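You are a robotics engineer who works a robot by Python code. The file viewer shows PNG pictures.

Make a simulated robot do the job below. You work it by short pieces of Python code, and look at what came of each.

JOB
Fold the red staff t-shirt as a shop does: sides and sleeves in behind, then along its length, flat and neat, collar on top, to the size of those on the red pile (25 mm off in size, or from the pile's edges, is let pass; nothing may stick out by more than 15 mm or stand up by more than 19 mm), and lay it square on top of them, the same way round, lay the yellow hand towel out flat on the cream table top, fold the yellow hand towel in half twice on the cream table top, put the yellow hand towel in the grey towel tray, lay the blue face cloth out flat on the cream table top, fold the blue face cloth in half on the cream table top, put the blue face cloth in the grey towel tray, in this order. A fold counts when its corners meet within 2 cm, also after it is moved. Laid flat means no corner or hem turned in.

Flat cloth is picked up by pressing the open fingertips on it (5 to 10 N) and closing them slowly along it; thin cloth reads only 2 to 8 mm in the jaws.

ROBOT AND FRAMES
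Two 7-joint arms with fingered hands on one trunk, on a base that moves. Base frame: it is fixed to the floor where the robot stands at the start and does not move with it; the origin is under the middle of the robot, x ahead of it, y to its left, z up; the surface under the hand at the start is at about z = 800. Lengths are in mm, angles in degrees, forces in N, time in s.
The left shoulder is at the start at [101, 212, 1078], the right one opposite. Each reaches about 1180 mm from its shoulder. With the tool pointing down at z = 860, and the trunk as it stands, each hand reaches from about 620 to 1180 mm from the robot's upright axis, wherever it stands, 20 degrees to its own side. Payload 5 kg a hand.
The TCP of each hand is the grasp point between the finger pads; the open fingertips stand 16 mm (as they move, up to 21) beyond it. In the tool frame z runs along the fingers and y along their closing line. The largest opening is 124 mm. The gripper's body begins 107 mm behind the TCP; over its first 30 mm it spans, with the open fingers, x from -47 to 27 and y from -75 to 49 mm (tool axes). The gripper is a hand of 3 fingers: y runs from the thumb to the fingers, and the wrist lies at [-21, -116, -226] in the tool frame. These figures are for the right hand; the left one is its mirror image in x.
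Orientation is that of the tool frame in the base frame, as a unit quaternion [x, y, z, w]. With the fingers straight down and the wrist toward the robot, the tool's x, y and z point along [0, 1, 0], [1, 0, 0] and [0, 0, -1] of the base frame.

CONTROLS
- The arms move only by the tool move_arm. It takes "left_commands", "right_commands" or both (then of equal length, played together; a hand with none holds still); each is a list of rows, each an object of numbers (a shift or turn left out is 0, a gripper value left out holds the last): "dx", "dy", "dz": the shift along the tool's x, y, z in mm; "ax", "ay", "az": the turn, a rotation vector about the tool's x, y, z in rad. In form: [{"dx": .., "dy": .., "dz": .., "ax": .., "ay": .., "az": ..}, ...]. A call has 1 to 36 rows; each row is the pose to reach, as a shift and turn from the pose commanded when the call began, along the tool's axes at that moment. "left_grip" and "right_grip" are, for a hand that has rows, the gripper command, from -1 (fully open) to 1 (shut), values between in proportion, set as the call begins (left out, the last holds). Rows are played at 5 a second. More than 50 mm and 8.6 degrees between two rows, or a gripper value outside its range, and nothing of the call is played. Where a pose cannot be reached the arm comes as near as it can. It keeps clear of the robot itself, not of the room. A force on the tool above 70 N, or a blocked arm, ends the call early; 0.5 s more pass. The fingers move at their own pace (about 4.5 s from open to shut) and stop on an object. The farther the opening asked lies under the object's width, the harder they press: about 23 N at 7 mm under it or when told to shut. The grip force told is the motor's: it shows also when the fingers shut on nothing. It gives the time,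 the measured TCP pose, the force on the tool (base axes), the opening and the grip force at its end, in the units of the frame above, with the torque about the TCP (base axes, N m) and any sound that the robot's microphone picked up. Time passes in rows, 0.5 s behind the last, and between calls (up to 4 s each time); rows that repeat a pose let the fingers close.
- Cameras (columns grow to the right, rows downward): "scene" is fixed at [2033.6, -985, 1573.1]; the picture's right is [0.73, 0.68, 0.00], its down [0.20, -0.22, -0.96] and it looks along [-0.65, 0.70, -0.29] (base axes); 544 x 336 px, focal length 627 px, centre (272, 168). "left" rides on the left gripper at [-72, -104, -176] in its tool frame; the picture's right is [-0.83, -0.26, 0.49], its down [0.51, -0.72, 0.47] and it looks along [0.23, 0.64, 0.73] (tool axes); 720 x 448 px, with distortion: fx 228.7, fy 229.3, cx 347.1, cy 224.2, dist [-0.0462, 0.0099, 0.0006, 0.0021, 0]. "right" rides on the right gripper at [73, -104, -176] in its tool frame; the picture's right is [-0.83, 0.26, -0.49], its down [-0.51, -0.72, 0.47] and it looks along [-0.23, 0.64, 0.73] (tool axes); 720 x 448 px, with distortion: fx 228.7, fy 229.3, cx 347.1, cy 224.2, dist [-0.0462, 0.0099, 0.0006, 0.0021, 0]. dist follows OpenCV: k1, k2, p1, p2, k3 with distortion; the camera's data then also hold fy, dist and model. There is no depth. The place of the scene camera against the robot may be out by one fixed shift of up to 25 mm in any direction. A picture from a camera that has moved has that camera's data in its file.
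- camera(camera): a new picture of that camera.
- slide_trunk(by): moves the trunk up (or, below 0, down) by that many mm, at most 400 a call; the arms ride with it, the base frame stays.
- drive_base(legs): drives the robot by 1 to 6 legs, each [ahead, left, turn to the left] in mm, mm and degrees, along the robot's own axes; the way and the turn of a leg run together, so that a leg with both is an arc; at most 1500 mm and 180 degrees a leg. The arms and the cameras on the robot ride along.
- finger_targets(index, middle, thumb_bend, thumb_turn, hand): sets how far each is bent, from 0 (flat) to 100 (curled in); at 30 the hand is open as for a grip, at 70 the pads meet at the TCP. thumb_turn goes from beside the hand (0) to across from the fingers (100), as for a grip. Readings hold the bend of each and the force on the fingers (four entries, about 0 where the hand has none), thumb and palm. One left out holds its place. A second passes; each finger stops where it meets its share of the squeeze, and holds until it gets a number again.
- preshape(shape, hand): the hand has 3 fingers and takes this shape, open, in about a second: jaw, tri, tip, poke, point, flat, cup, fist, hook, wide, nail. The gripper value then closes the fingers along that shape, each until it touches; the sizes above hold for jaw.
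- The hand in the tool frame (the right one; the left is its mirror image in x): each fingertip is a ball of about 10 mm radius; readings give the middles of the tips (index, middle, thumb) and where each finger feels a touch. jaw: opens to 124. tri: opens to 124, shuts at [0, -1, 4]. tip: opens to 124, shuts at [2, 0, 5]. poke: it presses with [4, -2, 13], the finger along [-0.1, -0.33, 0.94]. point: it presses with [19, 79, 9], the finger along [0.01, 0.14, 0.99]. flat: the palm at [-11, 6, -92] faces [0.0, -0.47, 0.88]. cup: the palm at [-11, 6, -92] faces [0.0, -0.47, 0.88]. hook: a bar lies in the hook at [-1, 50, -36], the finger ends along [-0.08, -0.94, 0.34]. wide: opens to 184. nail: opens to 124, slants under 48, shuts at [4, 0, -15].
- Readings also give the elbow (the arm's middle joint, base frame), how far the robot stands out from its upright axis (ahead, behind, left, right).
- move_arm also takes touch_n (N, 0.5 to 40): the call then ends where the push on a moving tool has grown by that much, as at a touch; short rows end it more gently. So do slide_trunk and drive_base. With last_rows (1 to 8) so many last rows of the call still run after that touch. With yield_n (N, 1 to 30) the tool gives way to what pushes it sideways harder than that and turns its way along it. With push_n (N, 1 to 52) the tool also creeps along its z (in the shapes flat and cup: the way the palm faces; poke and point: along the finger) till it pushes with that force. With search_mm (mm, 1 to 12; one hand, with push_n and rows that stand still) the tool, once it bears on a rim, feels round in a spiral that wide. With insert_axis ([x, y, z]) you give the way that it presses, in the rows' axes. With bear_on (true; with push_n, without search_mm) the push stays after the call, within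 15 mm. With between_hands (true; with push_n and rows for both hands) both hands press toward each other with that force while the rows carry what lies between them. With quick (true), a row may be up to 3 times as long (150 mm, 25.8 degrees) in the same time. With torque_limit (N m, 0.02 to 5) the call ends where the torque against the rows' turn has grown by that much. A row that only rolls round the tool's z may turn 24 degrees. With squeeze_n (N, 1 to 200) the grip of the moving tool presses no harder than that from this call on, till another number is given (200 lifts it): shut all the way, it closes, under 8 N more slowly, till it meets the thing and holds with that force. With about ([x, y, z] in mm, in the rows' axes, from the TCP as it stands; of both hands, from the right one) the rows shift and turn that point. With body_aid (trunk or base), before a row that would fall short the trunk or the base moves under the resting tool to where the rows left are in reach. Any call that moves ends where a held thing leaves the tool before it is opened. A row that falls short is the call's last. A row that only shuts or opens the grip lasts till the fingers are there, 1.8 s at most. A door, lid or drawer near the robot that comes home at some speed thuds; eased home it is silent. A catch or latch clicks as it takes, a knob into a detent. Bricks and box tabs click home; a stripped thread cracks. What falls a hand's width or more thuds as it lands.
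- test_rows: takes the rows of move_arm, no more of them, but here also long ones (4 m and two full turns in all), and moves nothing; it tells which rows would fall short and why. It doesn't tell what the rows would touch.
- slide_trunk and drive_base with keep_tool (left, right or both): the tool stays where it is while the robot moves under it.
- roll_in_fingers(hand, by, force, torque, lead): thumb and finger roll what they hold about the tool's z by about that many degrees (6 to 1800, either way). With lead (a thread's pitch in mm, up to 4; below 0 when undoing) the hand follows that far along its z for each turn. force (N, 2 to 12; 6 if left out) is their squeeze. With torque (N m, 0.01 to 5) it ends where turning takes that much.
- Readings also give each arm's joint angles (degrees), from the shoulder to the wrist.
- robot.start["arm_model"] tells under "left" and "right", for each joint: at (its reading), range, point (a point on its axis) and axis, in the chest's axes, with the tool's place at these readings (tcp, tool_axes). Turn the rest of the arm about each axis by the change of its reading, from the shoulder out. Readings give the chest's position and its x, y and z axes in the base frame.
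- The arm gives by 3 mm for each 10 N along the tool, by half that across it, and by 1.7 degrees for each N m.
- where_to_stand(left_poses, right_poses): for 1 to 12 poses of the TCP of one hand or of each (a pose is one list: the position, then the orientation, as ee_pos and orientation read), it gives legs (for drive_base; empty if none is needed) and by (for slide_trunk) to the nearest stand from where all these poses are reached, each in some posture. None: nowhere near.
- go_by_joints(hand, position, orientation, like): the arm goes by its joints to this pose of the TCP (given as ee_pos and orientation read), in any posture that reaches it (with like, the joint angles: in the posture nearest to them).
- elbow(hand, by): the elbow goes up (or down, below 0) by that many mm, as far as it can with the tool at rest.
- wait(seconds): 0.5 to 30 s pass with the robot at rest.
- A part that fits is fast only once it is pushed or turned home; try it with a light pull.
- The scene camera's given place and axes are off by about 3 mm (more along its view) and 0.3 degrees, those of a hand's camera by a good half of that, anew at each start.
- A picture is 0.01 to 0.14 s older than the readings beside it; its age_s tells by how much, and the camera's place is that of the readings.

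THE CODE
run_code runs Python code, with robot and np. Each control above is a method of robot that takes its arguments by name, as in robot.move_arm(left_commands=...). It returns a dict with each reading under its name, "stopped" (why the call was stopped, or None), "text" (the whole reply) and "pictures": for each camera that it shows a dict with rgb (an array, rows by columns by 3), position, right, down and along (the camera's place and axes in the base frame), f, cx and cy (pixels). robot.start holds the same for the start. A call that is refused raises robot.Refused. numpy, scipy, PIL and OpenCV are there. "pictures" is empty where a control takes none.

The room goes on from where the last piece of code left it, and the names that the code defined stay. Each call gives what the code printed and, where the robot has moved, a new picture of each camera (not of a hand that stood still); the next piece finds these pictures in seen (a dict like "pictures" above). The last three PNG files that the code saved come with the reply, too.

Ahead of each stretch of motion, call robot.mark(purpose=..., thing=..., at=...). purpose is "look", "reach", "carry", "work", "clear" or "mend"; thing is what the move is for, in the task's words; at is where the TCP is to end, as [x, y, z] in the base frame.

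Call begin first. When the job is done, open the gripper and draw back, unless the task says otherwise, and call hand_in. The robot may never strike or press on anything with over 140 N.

Request:
begin()

```text
The code runs in /workdir/runs/start0.
clock: 0.0
left_ee_pos: [448.2, 503.5, 1075.8]
left_orientation: [0.705, 0.709, 0.0, 0.004]
left_contact_force: [0.0, 0.0, 0.0]
left_moment: [0.0, 0.0, 0.0]
left_gripper_width: 123.7
left_grip_force: 0.1
left_shape: jaw
left_bend: [30.0, 30.0, 30.0, 97.0]
left_finger forces: [0.0, 0.0, 0.1, 0.1, 0.0, 0.1]
left_fingertips: [[-8.7, 71.4, 4.7], [16.0, 70.4, 5.1], [0.3, -71.2, 1.6]]
left_joint angles: [-4.9, 74.3, 86.3, 131.0, 92.5, -97.4, 26.0]
left_elbow: [40.1, 681.8, 1005.9]
right_ee_pos: [627.4, 124.9, 1066.4]
right_orientation: [0.706, 0.708, -0.001, -0.001]
right_contact_force: [0.0, 0.0, 0.0]
right_moment: [0.0, 0.0, 0.0]
right_gripper_width: 123.7
right_grip_force: 0.1
right_shape: jaw
right_bend: [30.0, 30.0, 30.0, 97.0]
right_finger forces: [0.0, 0.0, 0.0, 0.0, 0.0, 0.1]
right_fingertips: [[9.5, 71.4, 3.4], [-15.8, 71.8, 4.2], [-0.2, -72.3, 1.1]]
right_joint angles: [148.2, 19.4, -83.9, 114.1, 77.3, -96.5, 93.0]
right_elbow: [530.1, -337.1, 1252.1]
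trunk travel left (down, up): [-266.0, 297.0]
robot x, y, heading: [-0.4, 0.9, 0.0]
stands out: [720.0, 300.0, 760.0, 410.0]
chest position: [84.9, 0.0, 1089.9]
chest axes: [[0.8031, -0.0001, -0.5958], [0.0001, 1.0, 0.0], [0.5958, -0.0001, 0.8031]]
at 0 s; pictures: scene, right, left
```

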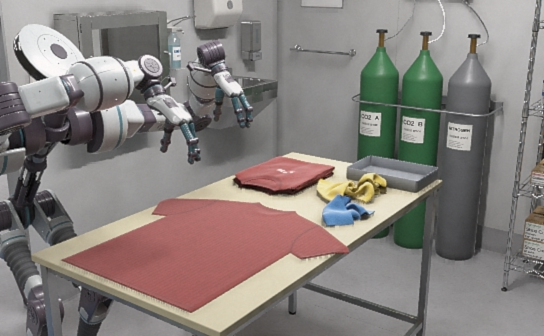

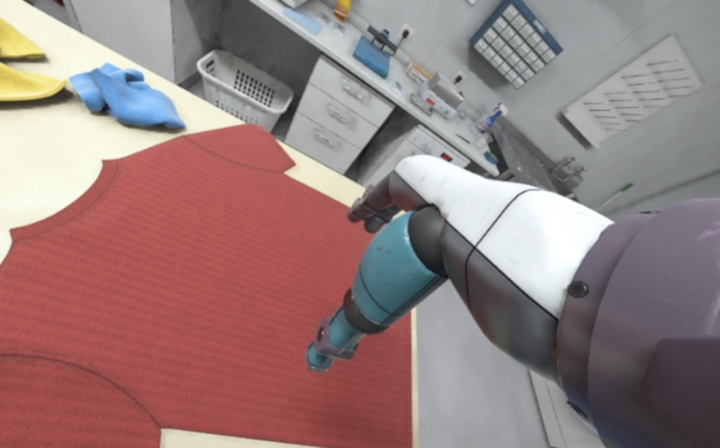

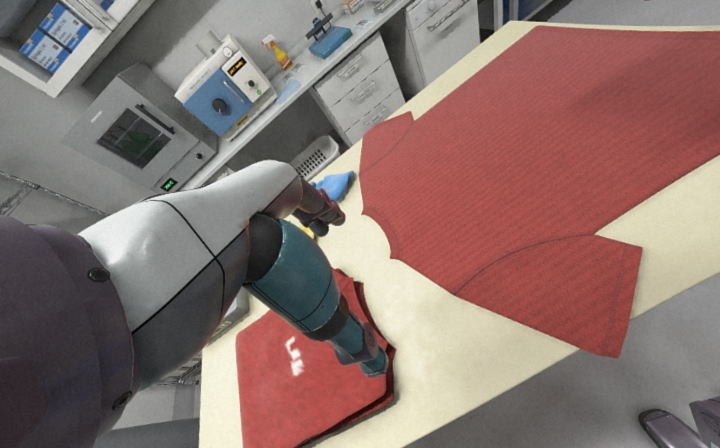

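```python
import numpy as np, cv2
from PIL import Image
print(robot.start.keys())
P=robot.start['pictures']
for k,v in P.items():
    print(k,{a:(b if a!='rgb' else b.shape) for a,b in v.items()})
print(robot.start['arm_model'])
print(robot.start['text'])
Image.fromarray(P['scene']['rgb']).resize((1632,1008),Image.LANCZOS).save('s.png')
Image.fromarray(P['left']['rgb']).resize((1440,896),Image.LANCZOS).save('l.png')
Image.fromarray(P['right']['rgb']).resize((1440,896),Image.LANCZOS).save('r.png')
```

```text
dict_keys(['stopped', 'text', 'clock', 'left_ee_pos', 'left_orientation', 'left_contact_force', 'left_moment', 'left_gripper_width', 'left_grip_force', 'left_shape', 'left_bend', 'left_finger forces', 'left_fingertips', 'left_joint angles', 'left_elbow', 'right_ee_pos', 'right_orientation', 'right_contact_force', 'right_moment', 'right_gripper_width', 'right_grip_force', 'right_shape', 'right_bend', 'right_finger forces', 'right_fingertips', 'right_joint angles', 'right_elbow', 'trunk travel left (down, up)', 'robot x, y, heading', 'stands out', 'chest position', 'chest axes', 'pictures', 'arm_model'])
scene {'position': array([2033.6, -985. , 1573.1]), 'right': array([0.7314, 0.6819, 0.    ]), 'down': array([ 0.201 , -0.2156, -0.9556]), 'along': array([-0.6516,  0.699 , -0.2947]), 'f': 627.0, 'cx': 272.0, 'cy': 168.0, 'age_s': 0.12, 'rgb': (336, 544, 3)}
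right {'position': array([ 524.1,  197.8, 1243.3]), 'right': array([ 0.2674, -0.8292,  0.4909]), 'down': array([-0.7218, -0.5099, -0.4681]), 'along': array([ 0.6385, -0.2292, -0.7348]), 'f': 228.7, 'cx': 347.1, 'cy': 224.2, 'fy': 229.3, 'dist': array([-0.0462,  0.0099,  0.0006,  0.0021,  0.    ]), 'model': 'radial', 'age_s': 0.033, 'rgb': (448, 720, 3)}
left {'position': array([ 343.4,  431.8, 1252.1]), 'right': array([-0.2551, -0.8337, -0.4898]), 'down': array([-0.7222,  0.5011, -0.4768]), 'along': array([ 0.6429,  0.2321, -0.73  ]), 'f': 228.7, 'cx': 347.1, 'cy': 224.2, 'fy': 229.3, 'dist': array([-0.0462,  0.0099,  0.0006,  0.0021,  0.    ]), 'model': 'radial', 'age_s': 0.021, 'rgb': (448, 720, 3)}
{'left': {'at': [-4.92, 74.34, 86.32, 130.97, 92.46, -97.36, 25.97], 'range': [[-66.0, 170.0], [-23.0, 147.0], [-147.0, 147.0], [2.0, 144.0], [-164.0, 164.0], [-115.0, 115.0], [-172.0, 172.0]], 'point': [[20.0, 128.0, 0.0], [20.0, 211.7, 0.0], [16.7, 349.9, -38.6], [14.2, 682.0, -94.5], [34.8, 654.0, 47.1], [72.5, 525.5, 315.9], [125.4, 525.5, 300.6]], 'axis': [[0.0, -1.0, 0.0], [0.9963, 0.0, -0.0858], [0.0231, -0.9629, 0.2689], [0.989, -0.0173, -0.1472], [-0.1257, 0.4279, -0.895], [-0.1208, -0.9021, -0.4143], [-0.9605, 0.0008, 0.2784]], 'slides': [False, False, False, False, False, False, False], 'tcp': [300.4, 503.7, 205.0], 'tool_axes': [[-0.0012, 1.0, -0.007], [0.8003, 0.0051, 0.5995], [0.5995, -0.0049, -0.8003]]}, 'right': {'at': [148.16, 19.44, -83.92, 114.15, 77.27, -96.51, 93.03], 'range': [[-66.0, 170.0], [-23.0, 147.0], [-147.0, 147.0], [2.0, 144.0], [-164.0, 164.0], [-115.0, 115.0], [-172.0, 172.0]], 'point': [[20.0, -127.9, 0.0], [20.0, -211.7, 0.0], [91.4, -259.5, 115.0], [261.0, -337.3, 395.3], [260.7, -194.3, 423.7], [222.8, 103.5, 417.6], [275.5, 103.6, 401.9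]], 'axis': [[0.0, -1.0, 0.0], [0.8495, 0.0, -0.5275], [0.4974, -0.3329, 0.8011], [-0.8634, -0.0998, 0.4946], [-0.1262, 0.9918, -0.0201], [0.2864, 0.0559, 0.9565], [0.958, 0.0018, -0.2869]], 'slides': [False, False, False, False, False, False, False], 'tcp': [449.6, 125.2, 304.5], 'tool_axes': [[-0.0026, 1.0, -0.0024], [0.8057, 0.0035, 0.5924], [0.5924, -0.0004, -0.8057]]}}
clock: 0.0
left_ee_pos: [448.2, 503.5, 1075.8]
left_orientation: [0.705, 0.709, 0.0, 0.004]
left_contact_force: [0.0, 0.0, 0.0]
left_moment: [0.0, 0.0, 0.0]
left_gripper_width: 123.7
left_grip_force: 0.1
left_shape: jaw
left_bend: [30.0, 30.0, 30.0, 97.0]
left_finger forces: [0.0, 0.0, 0.1, 0.1, 0.0, 0.1]
left_fingertips: [[-8.7, 71.4, 4.7], [16.0, 70.4, 5.1], [0.3, -71.2, 1.6]]
left_joint angles: [-4.9, 74.3, 86.3, 131.0, 92.5, -97.4, 26.0]
left_elbow: [40.1, 681.8, 1005.9]
right_ee_pos: [627.4, 124.9, 1066.4]
right_orientation: [0.706, 0.708, -0.001, -0.001]
right_contact_force: [0.0, 0.0, 0.0]
right_moment: [0.0, 0.0, 0.0]
right_gripper_width: 123.7
right_grip_force: 0.1
right_shape: jaw
right_bend: [30.0, 30.0, 30.0, 97.0]
right_finger forces: [0.0, 0.0, 0.0, 0.0, 0.0, 0.1]
right_fingertips: [[9.5, 71.4, 3.4], [-15.8, 71.8, 4.2], [-0.2, -72.3, 1.1]]
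right_joint angles: [148.2, 19.4, -83.9, 114.1, 77.3, -96.5, 93.0]
right_elbow: [530.1, -337.1, 1252.1]
trunk travel left (down, up): [-266.0, 297.0]
robot x, y, heading: [-0.4, 0.9, 0.0]
stands out: [720.0, 300.0, 760.0, 410.0]
chest position: [84.9, 0.0, 1089.9]
chest axes: [[0.8031, -0.0001, -0.5958], [0.0001, 1.0, 0.0], [0.5958, -0.0001, 0.8031]]
at 0 s; pictures: s.png, l.png, r.png
```

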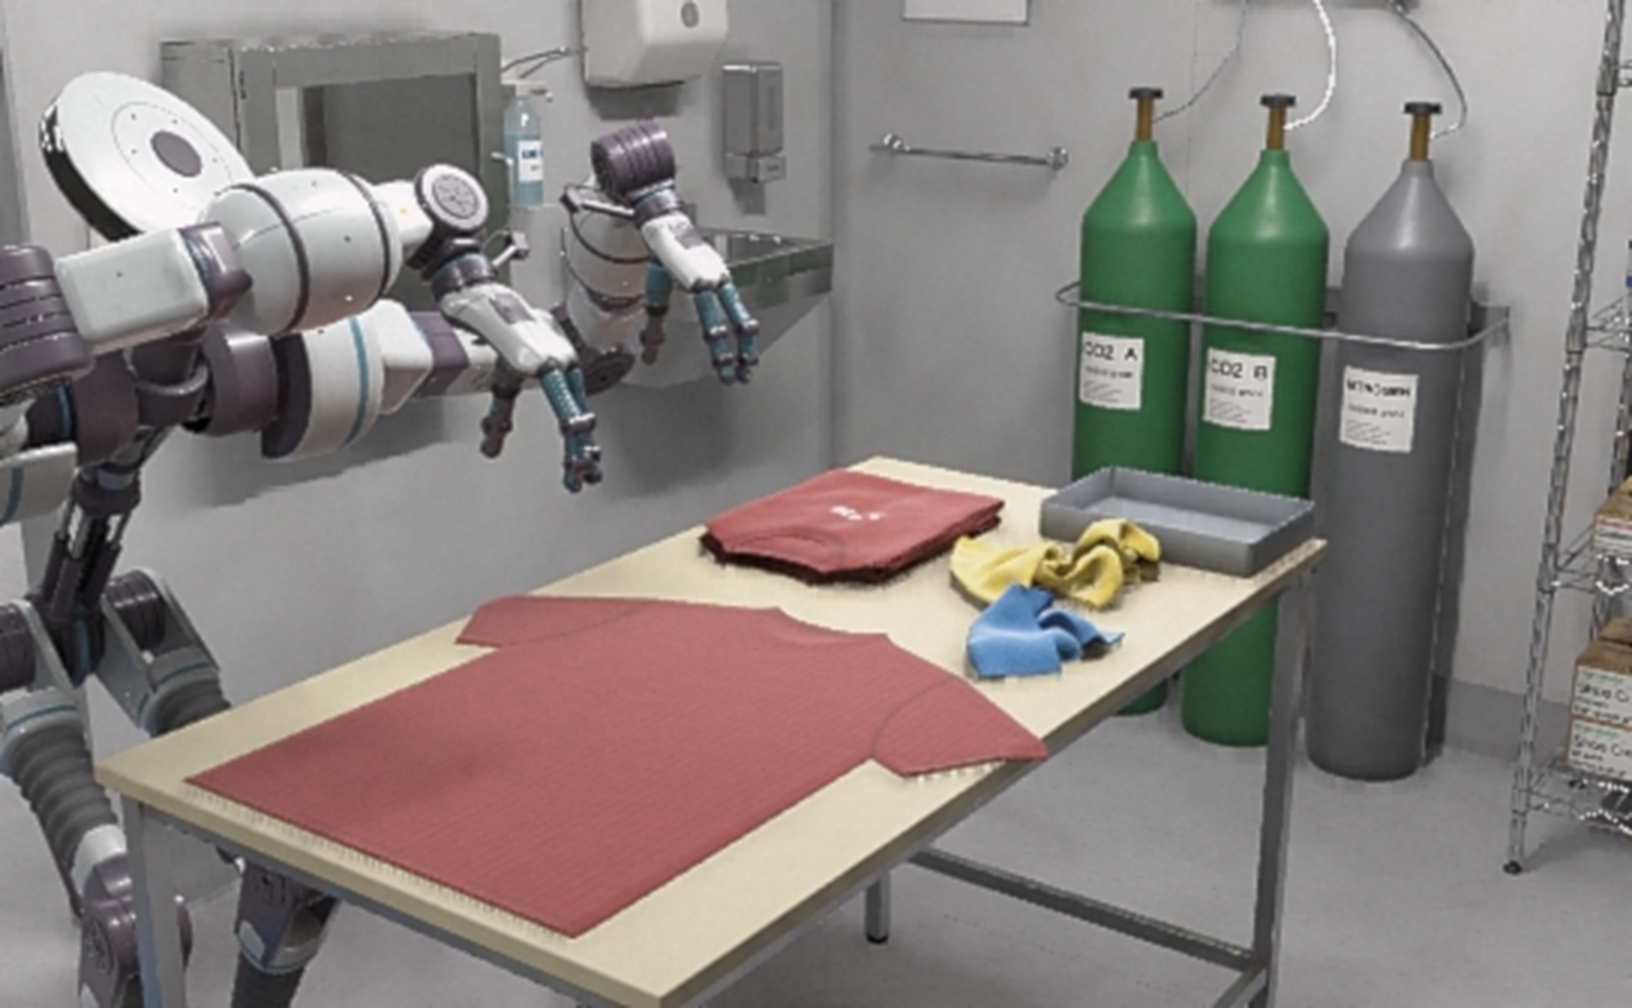

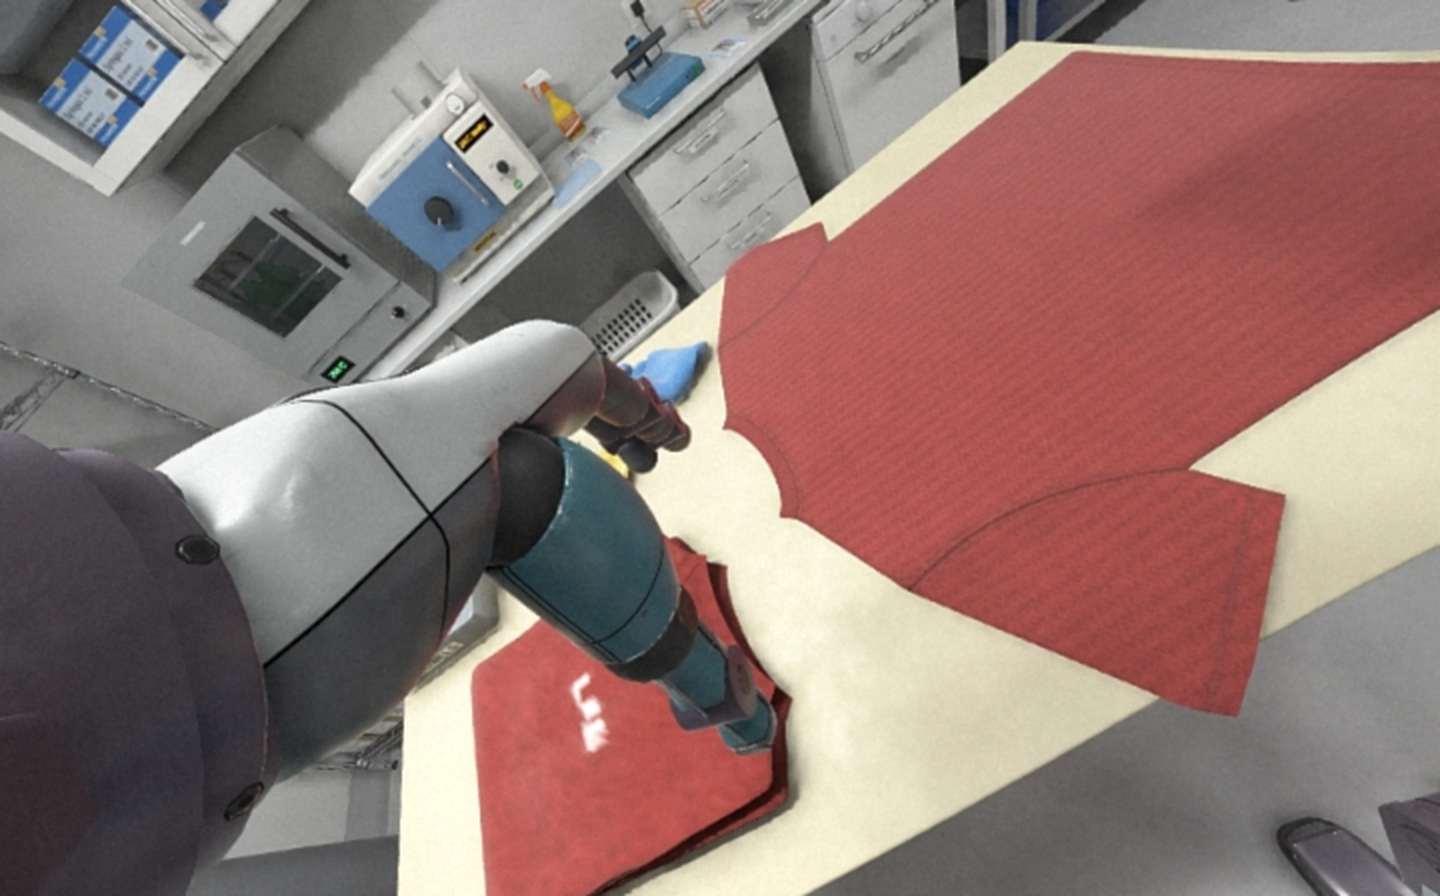

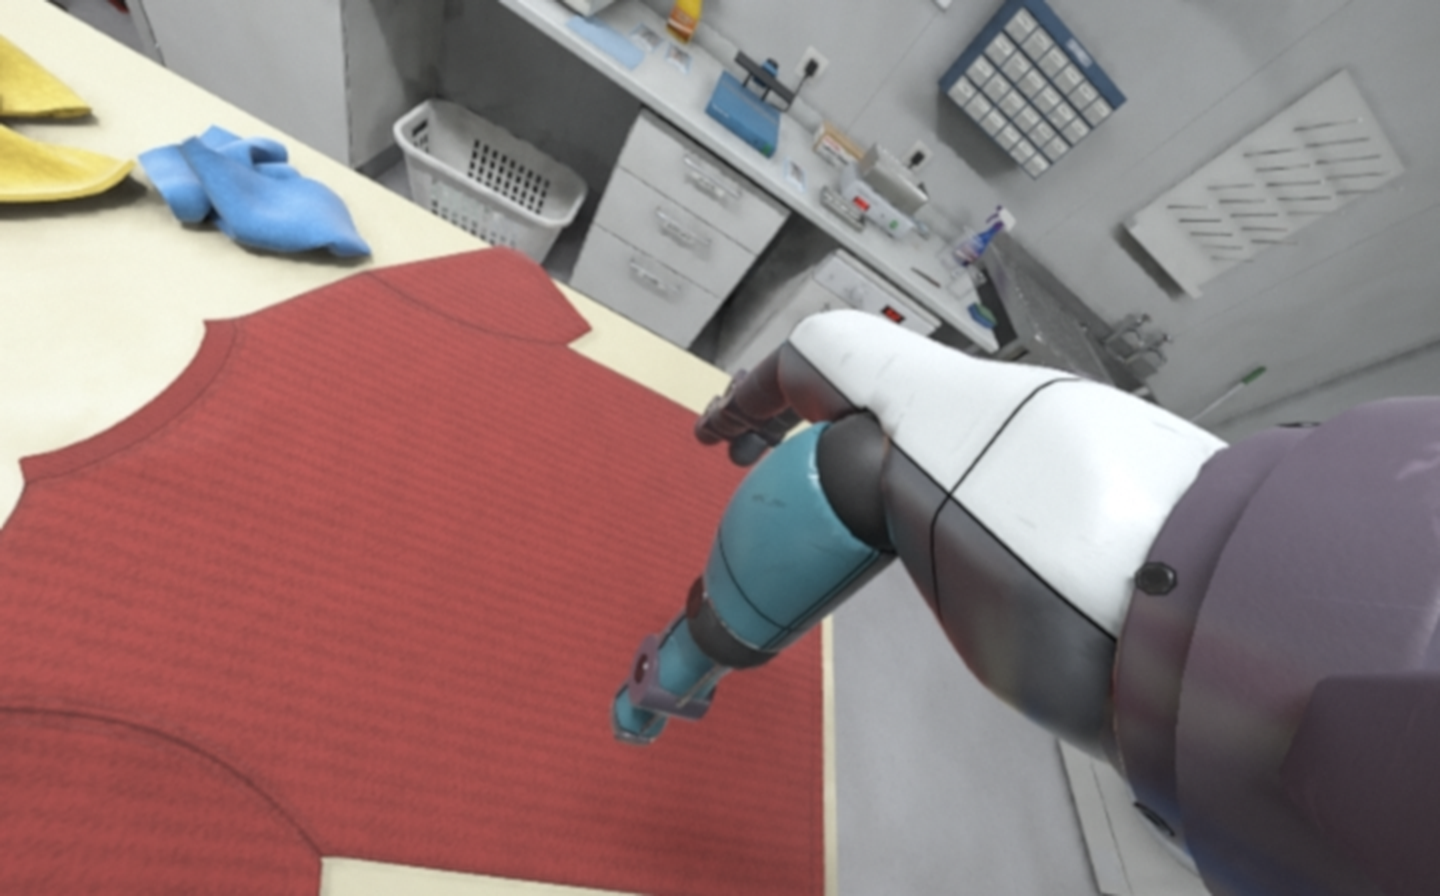

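```python
from scipy.spatial.transform import Rotation as Rot, Slerp
from PIL import ImageDraw
def proj(c,X):
    X=np.asarray(X,float); d=X-c['position']
    x=d@c['right']; y=d@c['down']; z=d@c['along']
    zz=np.where(z>1,z,np.nan)
    a=x/zz;b=y/zz
    if 'dist' in c:
        k1,k2,p1,p2,k3=c['dist']; r2=a*a+b*b
        bad=r2>6
        f=1+k1*r2+k2*r2**2+k3*r2**3
        a,b=a*f+2*p1*a*b+p2*(r2+2*a*a), b*f+p1*(r2+2*b*b)+2*p2*a*b
        a=np.where(bad,np.nan,a)
    return np.stack([a*c['f']+c['cx'],b*c.get('fy',c['f'])+c['cy']],-1)
def ray(c,u,v):
    a=(u-c['cx'])/c['f']; b=(v-c['cy'])/c.get('fy',c['f'])
    if 'dist' in c:
        k1,k2,p1,p2,k3=c['dist']; a0,b0=a,b
        for i in range(50):
            r2=a*a+b*b; f=1+k1*r2+k2*r2**2
            a,b=(a0-2*p1*a*b-p2*(r2+2*a*a))/f,(b0-p1*(r2+2*b*b)-2*p2*a*b)/f
    d=a*c['right']+b*c['down']+c['along']
    return d/np.linalg.norm(d)
def hit(c,u,v,z=800):
    d=ray(c,u,v); return c['position']+d*(z-c['position'][2])/d[2]
def tri(*obs):
    A=np.zeros((3,3));b=np.zeros(3)
    for c,u,v in obs:
        d=ray(c,u,v);M=np.eye(3)-np.outer(d,d);A+=M;b+=M@c['position']
    X=np.linalg.solve(A,b)
    return X,[np.linalg.norm(np.cross(X-c['position'],ray(c,u,v))).round(1) for c,u,v in obs]
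def ortho(c,z=800,xr=(350,1300),yr=(-600,1100),s=1.0,grid=100,name=None):
    # picture: up = +x, left = +y
    xs=np.arange(xr[1],xr[0],-1/s); ys=np.arange(yr[1],yr[0],-1/s)
    Y,X=np.meshgrid(ys,xs)
    uv=np.nan_to_num(proj(c,np.stack([X,Y,np.full_like(X,z)],-1)),nan=-10).astype(np.float32)
    im=cv2.remap(c['rgb'],uv[...,0],uv[...,1],cv2.INTER_CUBIC)
    I=Image.fromarray(im)
    if grid:
        d=ImageDraw.Draw(I,'RGBA')
        for x in range(int(np.ceil(xr[0]/grid))*grid,int(xr[1]),grid):
            d.line([(0,(xr[1]-x)*s),(I.width,(xr[1]-x)*s)],fill=(0,255,255,70)); d.text((2,(xr[1]-x)*s),str(x),fill=(0,0,255,255))
        for y in range(int(np.ceil(yr[0]/grid))*grid,int(yr[1]),grid):
            d.line([((yr[1]-y)*s,0),((yr[1]-y)*s,I.height)],fill=(0,255,255,70)); d.text(((yr[1]-y)*s+2,2),str(y),fill=(0,0,255,255))
    if name: I.save(name)
    return I
P0=P
for k in P: ortho(P[k],name='o_'+k+'.png')
```

```text
at 0 s; pictures: o_scene.png, o_right.png, o_left.png
```

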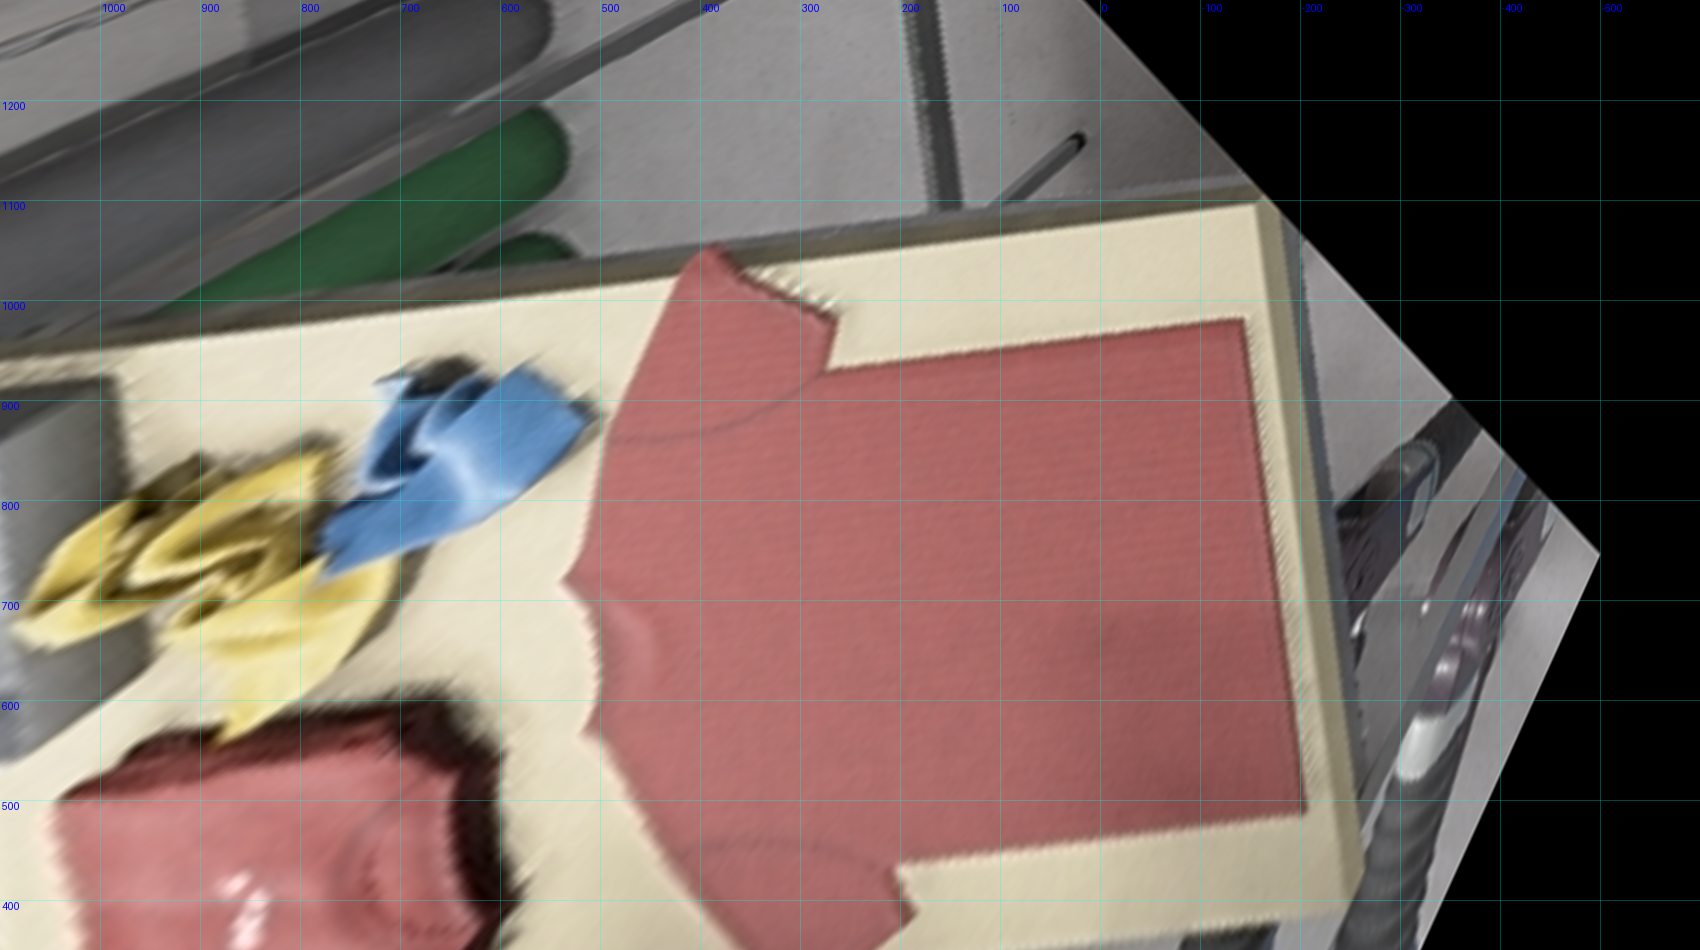

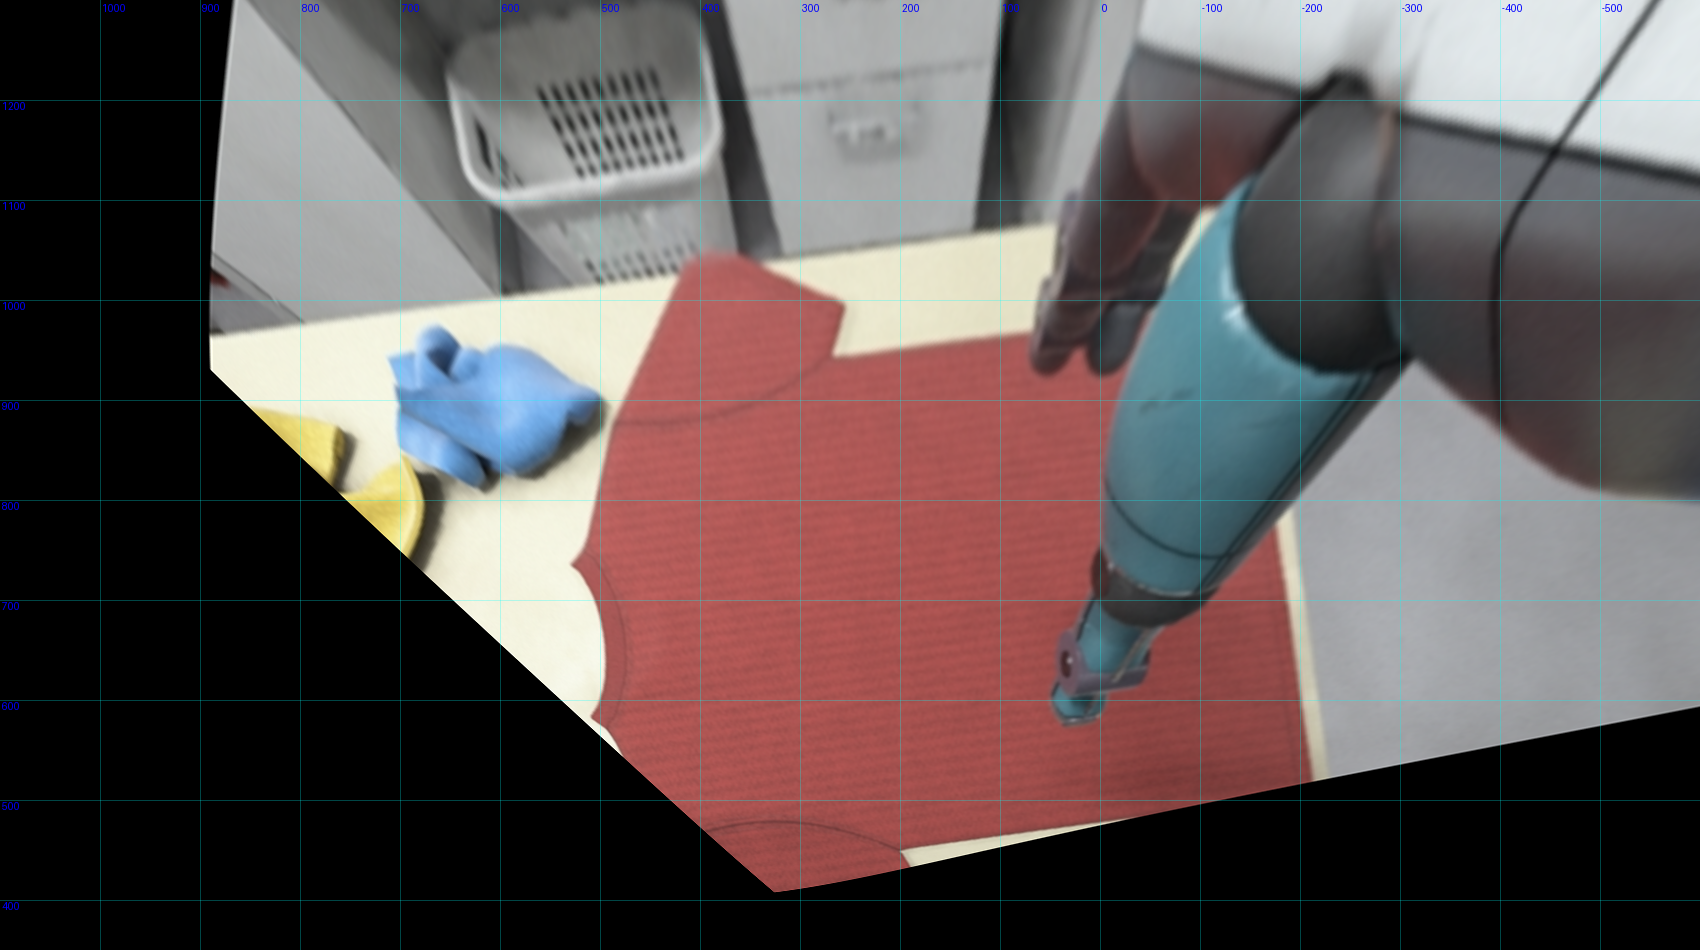

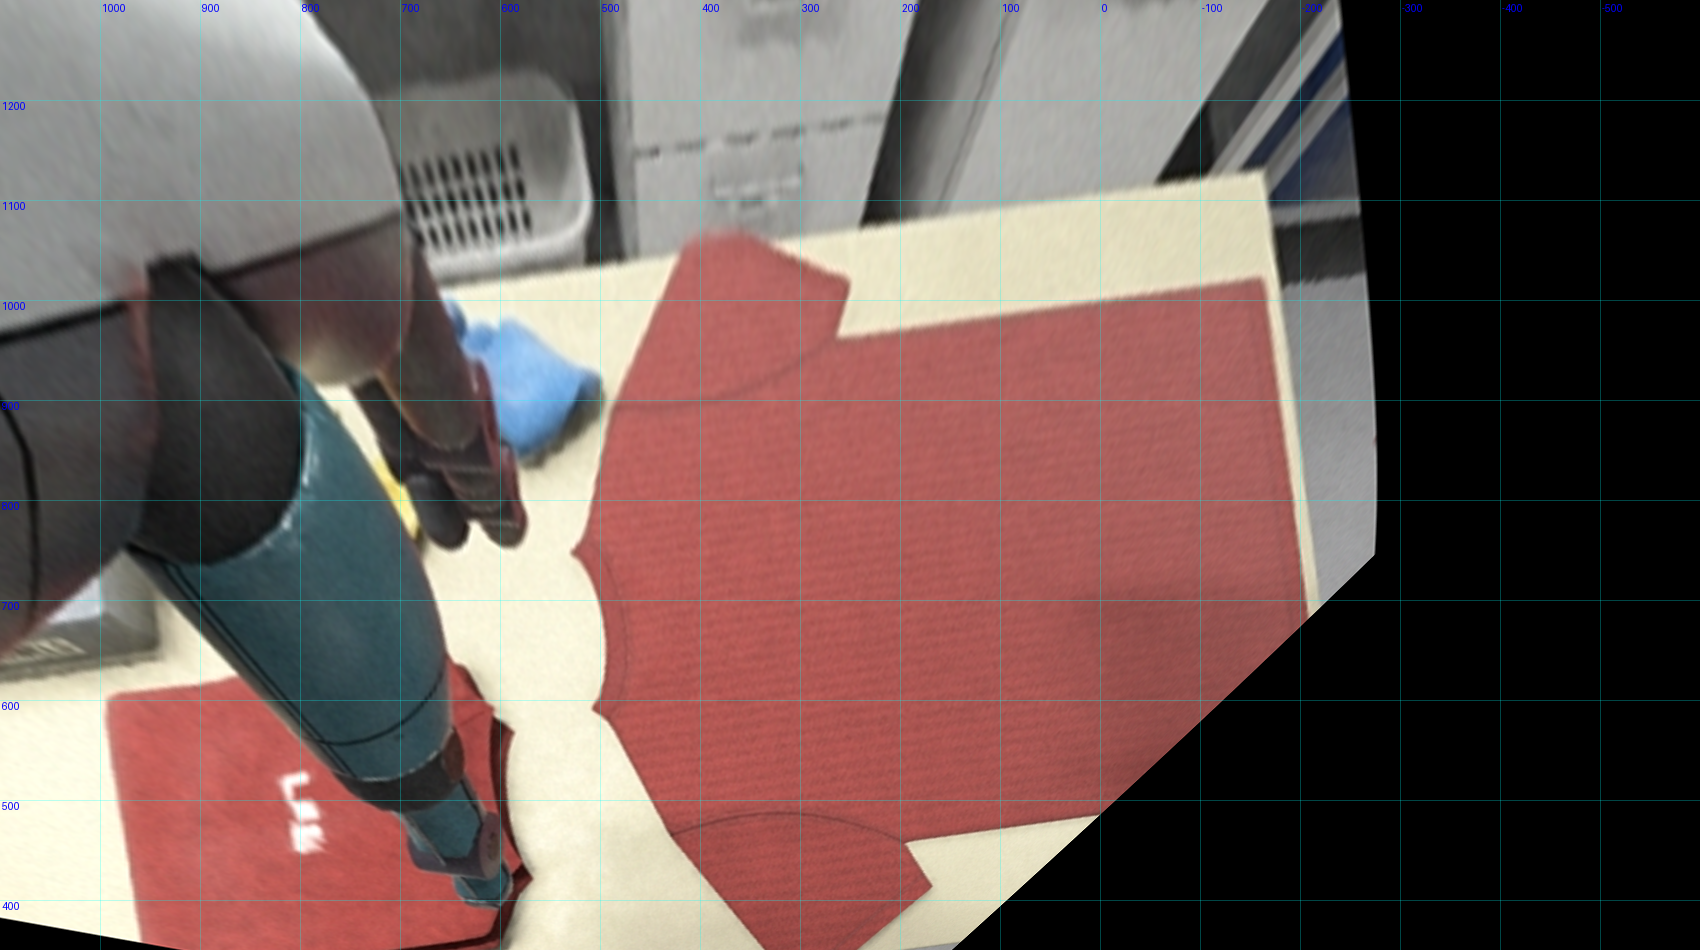

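```python
L,R,S=P0['left'],P0['right'],P0['scene']
def u2(p,k): return ((p[0]+.5)/k-.5,(p[1]+.5)/k-.5)
pts={'colN':((781,516),(20,460),(778,607)),'colF':((724,428),(205,321),(885,634)),'pitN':((1190,469),(322,857),(497,647)),'pitF':((828,241),(567,345),(872,757)),'slvF':((822,222),(591,328),(903,776))}
for k,(a,b,c) in pts.items():
    X,e=tri((L,*u2(a,2)),(R,*u2(b,2)))
    print(k,X.round(1),e,'scene',hit(S,*u2(c,3),X[2]).round(1))
def crop(c,box,k,name):
    I=Image.fromarray(c['rgb']).crop(box); I=I.resize((I.width*k,I.height*k),Image.BICUBIC); I.save(name); return I
crop(S,(220,140,450,240),7,'a.png')
crop(L,(190,250,420,448),6,'b.png')
```

```text
colN [583.  503.5 810.2] [np.float64(2.6), np.float64(2.6)] scene [589.7 497.  810.2]
colF [733.1 522.9 810.8] [np.float64(3.2), np.float64(3.2)] scene [739.9 515.  810.8]
pitN [452.3 200.6 811.9] [np.float64(1.0), np.float64(1.0)] scene [454.8 190.9 811.9]
pitF [937.4 268.1 814.3] [np.float64(4.7), np.float64(4.7)] scene [950.6 253.7 814.3]
slvF [980.7 256.1 818.9] [np.float64(3.8), np.float64(3.8)] scene [1005.9  234.5  818.9]
at 0 s; pictures: a.png, b.png
```

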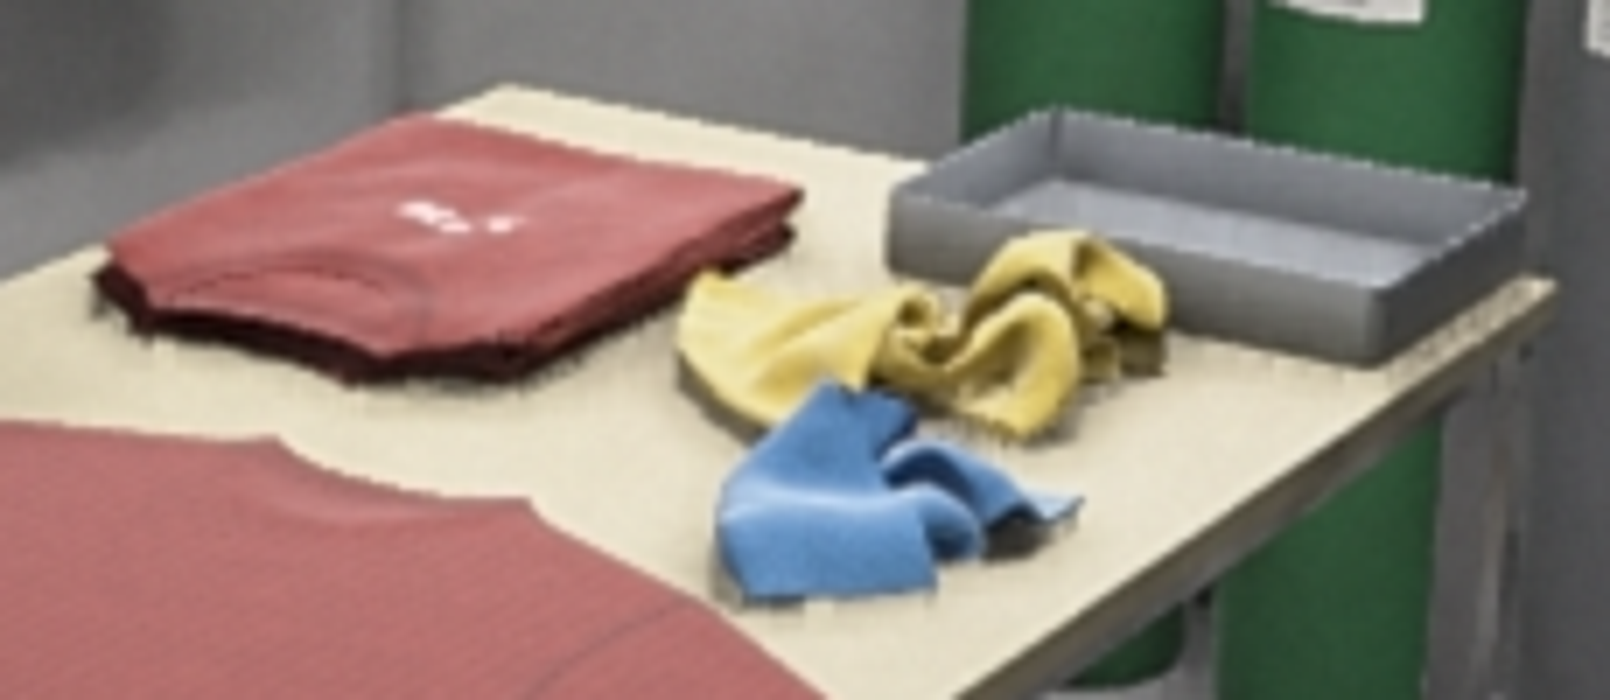

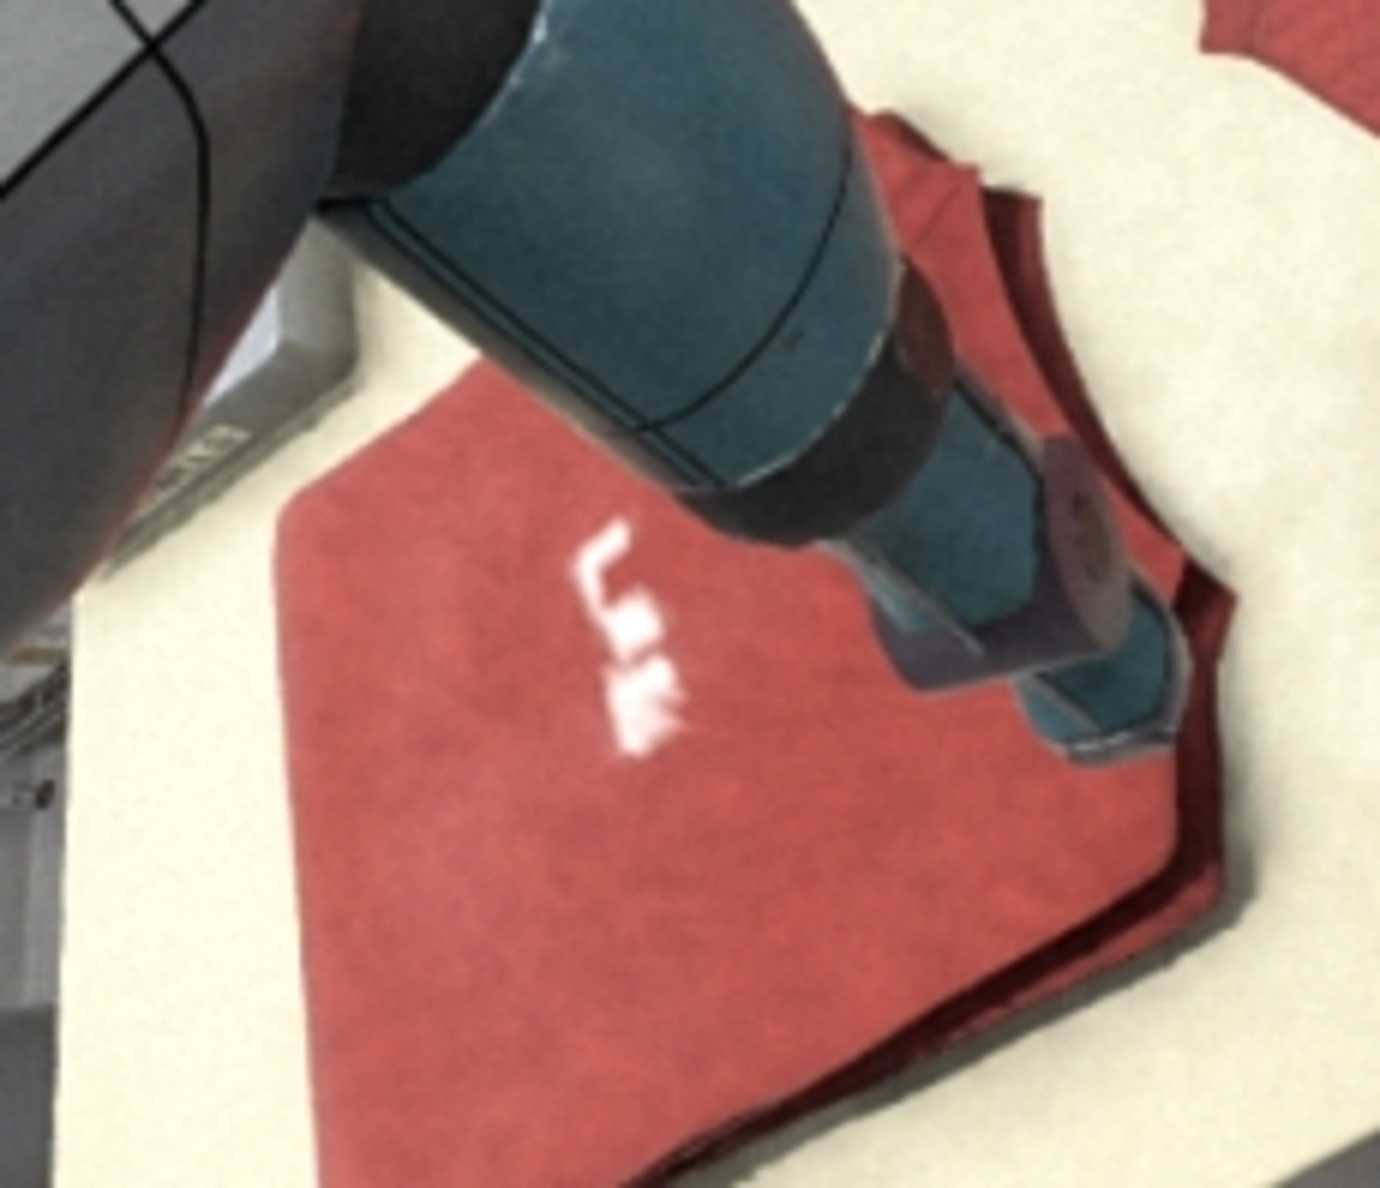

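```python
TH=np.radians(7.2)
U=np.array([np.cos(TH),np.sin(TH),0]);V=np.array([-np.sin(TH),np.cos(TH),0]);Z=np.array([0,0,1.])
RT=np.stack([U,V,Z],1)
def B(p): return RT@np.asarray(p,float)      # table -> base
def T(p): return RT.T@np.asarray(p,float)    # base -> table
def orthoT(c,z=808,ur=(300,1150),vr=(-350,1200),s=1.0,grid=50,name=None,marks=()):
    us=np.arange(ur[1],ur[0],-1/s); vs=np.arange(vr[1],vr[0],-1/s)
    Vv,Uu=np.meshgrid(vs,us)
    X=np.stack([Uu,Vv,np.full_like(Uu,z)],-1)@RT.T
    uv=np.nan_to_num(proj(c,X),nan=-10).astype(np.float32)
    I=Image.fromarray(cv2.remap(c['rgb'],uv[...,0],uv[...,1],cv2.INTER_CUBIC))
    d=ImageDraw.Draw(I,'RGBA')
    if grid:
        for x in range(int(np.ceil(ur[0]/grid))*grid,int(ur[1]),grid):
            d.line([(0,(ur[1]-x)*s),(I.width,(ur[1]-x)*s)],fill=(0,255,255,70 if x%100==0 else 35)); d.text((2,(ur[1]-x)*s),str(x),fill=(0,0,255,255))
        for y in range(int(np.ceil(vr[0]/grid))*grid,int(vr[1]),grid):
            d.line([((vr[1]-y)*s,0),((vr[1]-y)*s,I.height)],fill=(0,255,255,70 if y%100==0 else 35)); d.text(((vr[1]-y)*s+2,2),str(y),fill=(0,0,255,255))
    for m in marks:
        a,b=(vr[1]-m[1])*s,(ur[1]-m[0])*s; d.ellipse([a-3,b-3,a+3,b+3],outline=(0,255,0,255))
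    if name: I.save(name)
    return I
for k in P0: orthoT(P0[k],z=809,name='o_'+k+'.png')
# pile points
def cS(p): return (220+(p[0]+.5)/7-.5,140+(p[1]+.5)/7-.5)
def cL(p): return (190+(p[0]+.5)/6-.5,250+(p[1]+.5)/6-.5)
for k,(a,b) in {'colF':((975,168),(385,358)),'colN':((1185,552),(152,308)),'foldF':((280,510),(803,188)),'shN':((1172,860),(105,247)),'colFlow':((1040,200),(345,378)),'colNlow':((1236,598),(133,328))}.items():
    X,e=tri((L,*cL(a)),(S,*cS(b))); print(k,T(X).round(1),e)
for k,(a,b,c) in pts.items():
    X,e=tri((L,*u2(a,2)),(S,*u2(c,3))); print(k,T(X).round(1),e)
```

```text
colF [646.3 518.3 825.5] [np.float64(2.6), np.float64(2.6)]
colN [499.5 509.3 825.9] [np.float64(2.4), np.float64(2.4)]
foldF [693.  860.7 840.1] [np.float64(0.6), np.float64(0.6)]
shN [435.  546.9 837.6] [np.float64(0.8), np.float64(0.8)]
colFlow [628.4 505.8 813.6] [np.float64(1.3), np.float64(1.3)]
colNlow [486.2 506.8 811.9] [np.float64(0.7), np.float64(0.7)]
colN [643.8 426.7 808.1] [np.float64(1.9), np.float64(1.9)]
colF [795.5 426.7 809.2] [np.float64(2.6), np.float64(2.6)]
pitN [473.1 138.8 808.8] [np.float64(3.2), np.float64(3.2)]
pitF [970.7 145.  810.6] [np.float64(4.0), np.float64(4.0)]
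slvF [1018.4  125.2  811. ] [np.float64(3.1), np.float64(3.1)]
at 0 s; pictures: o_scene.png, o_right.png, o_left.png
```

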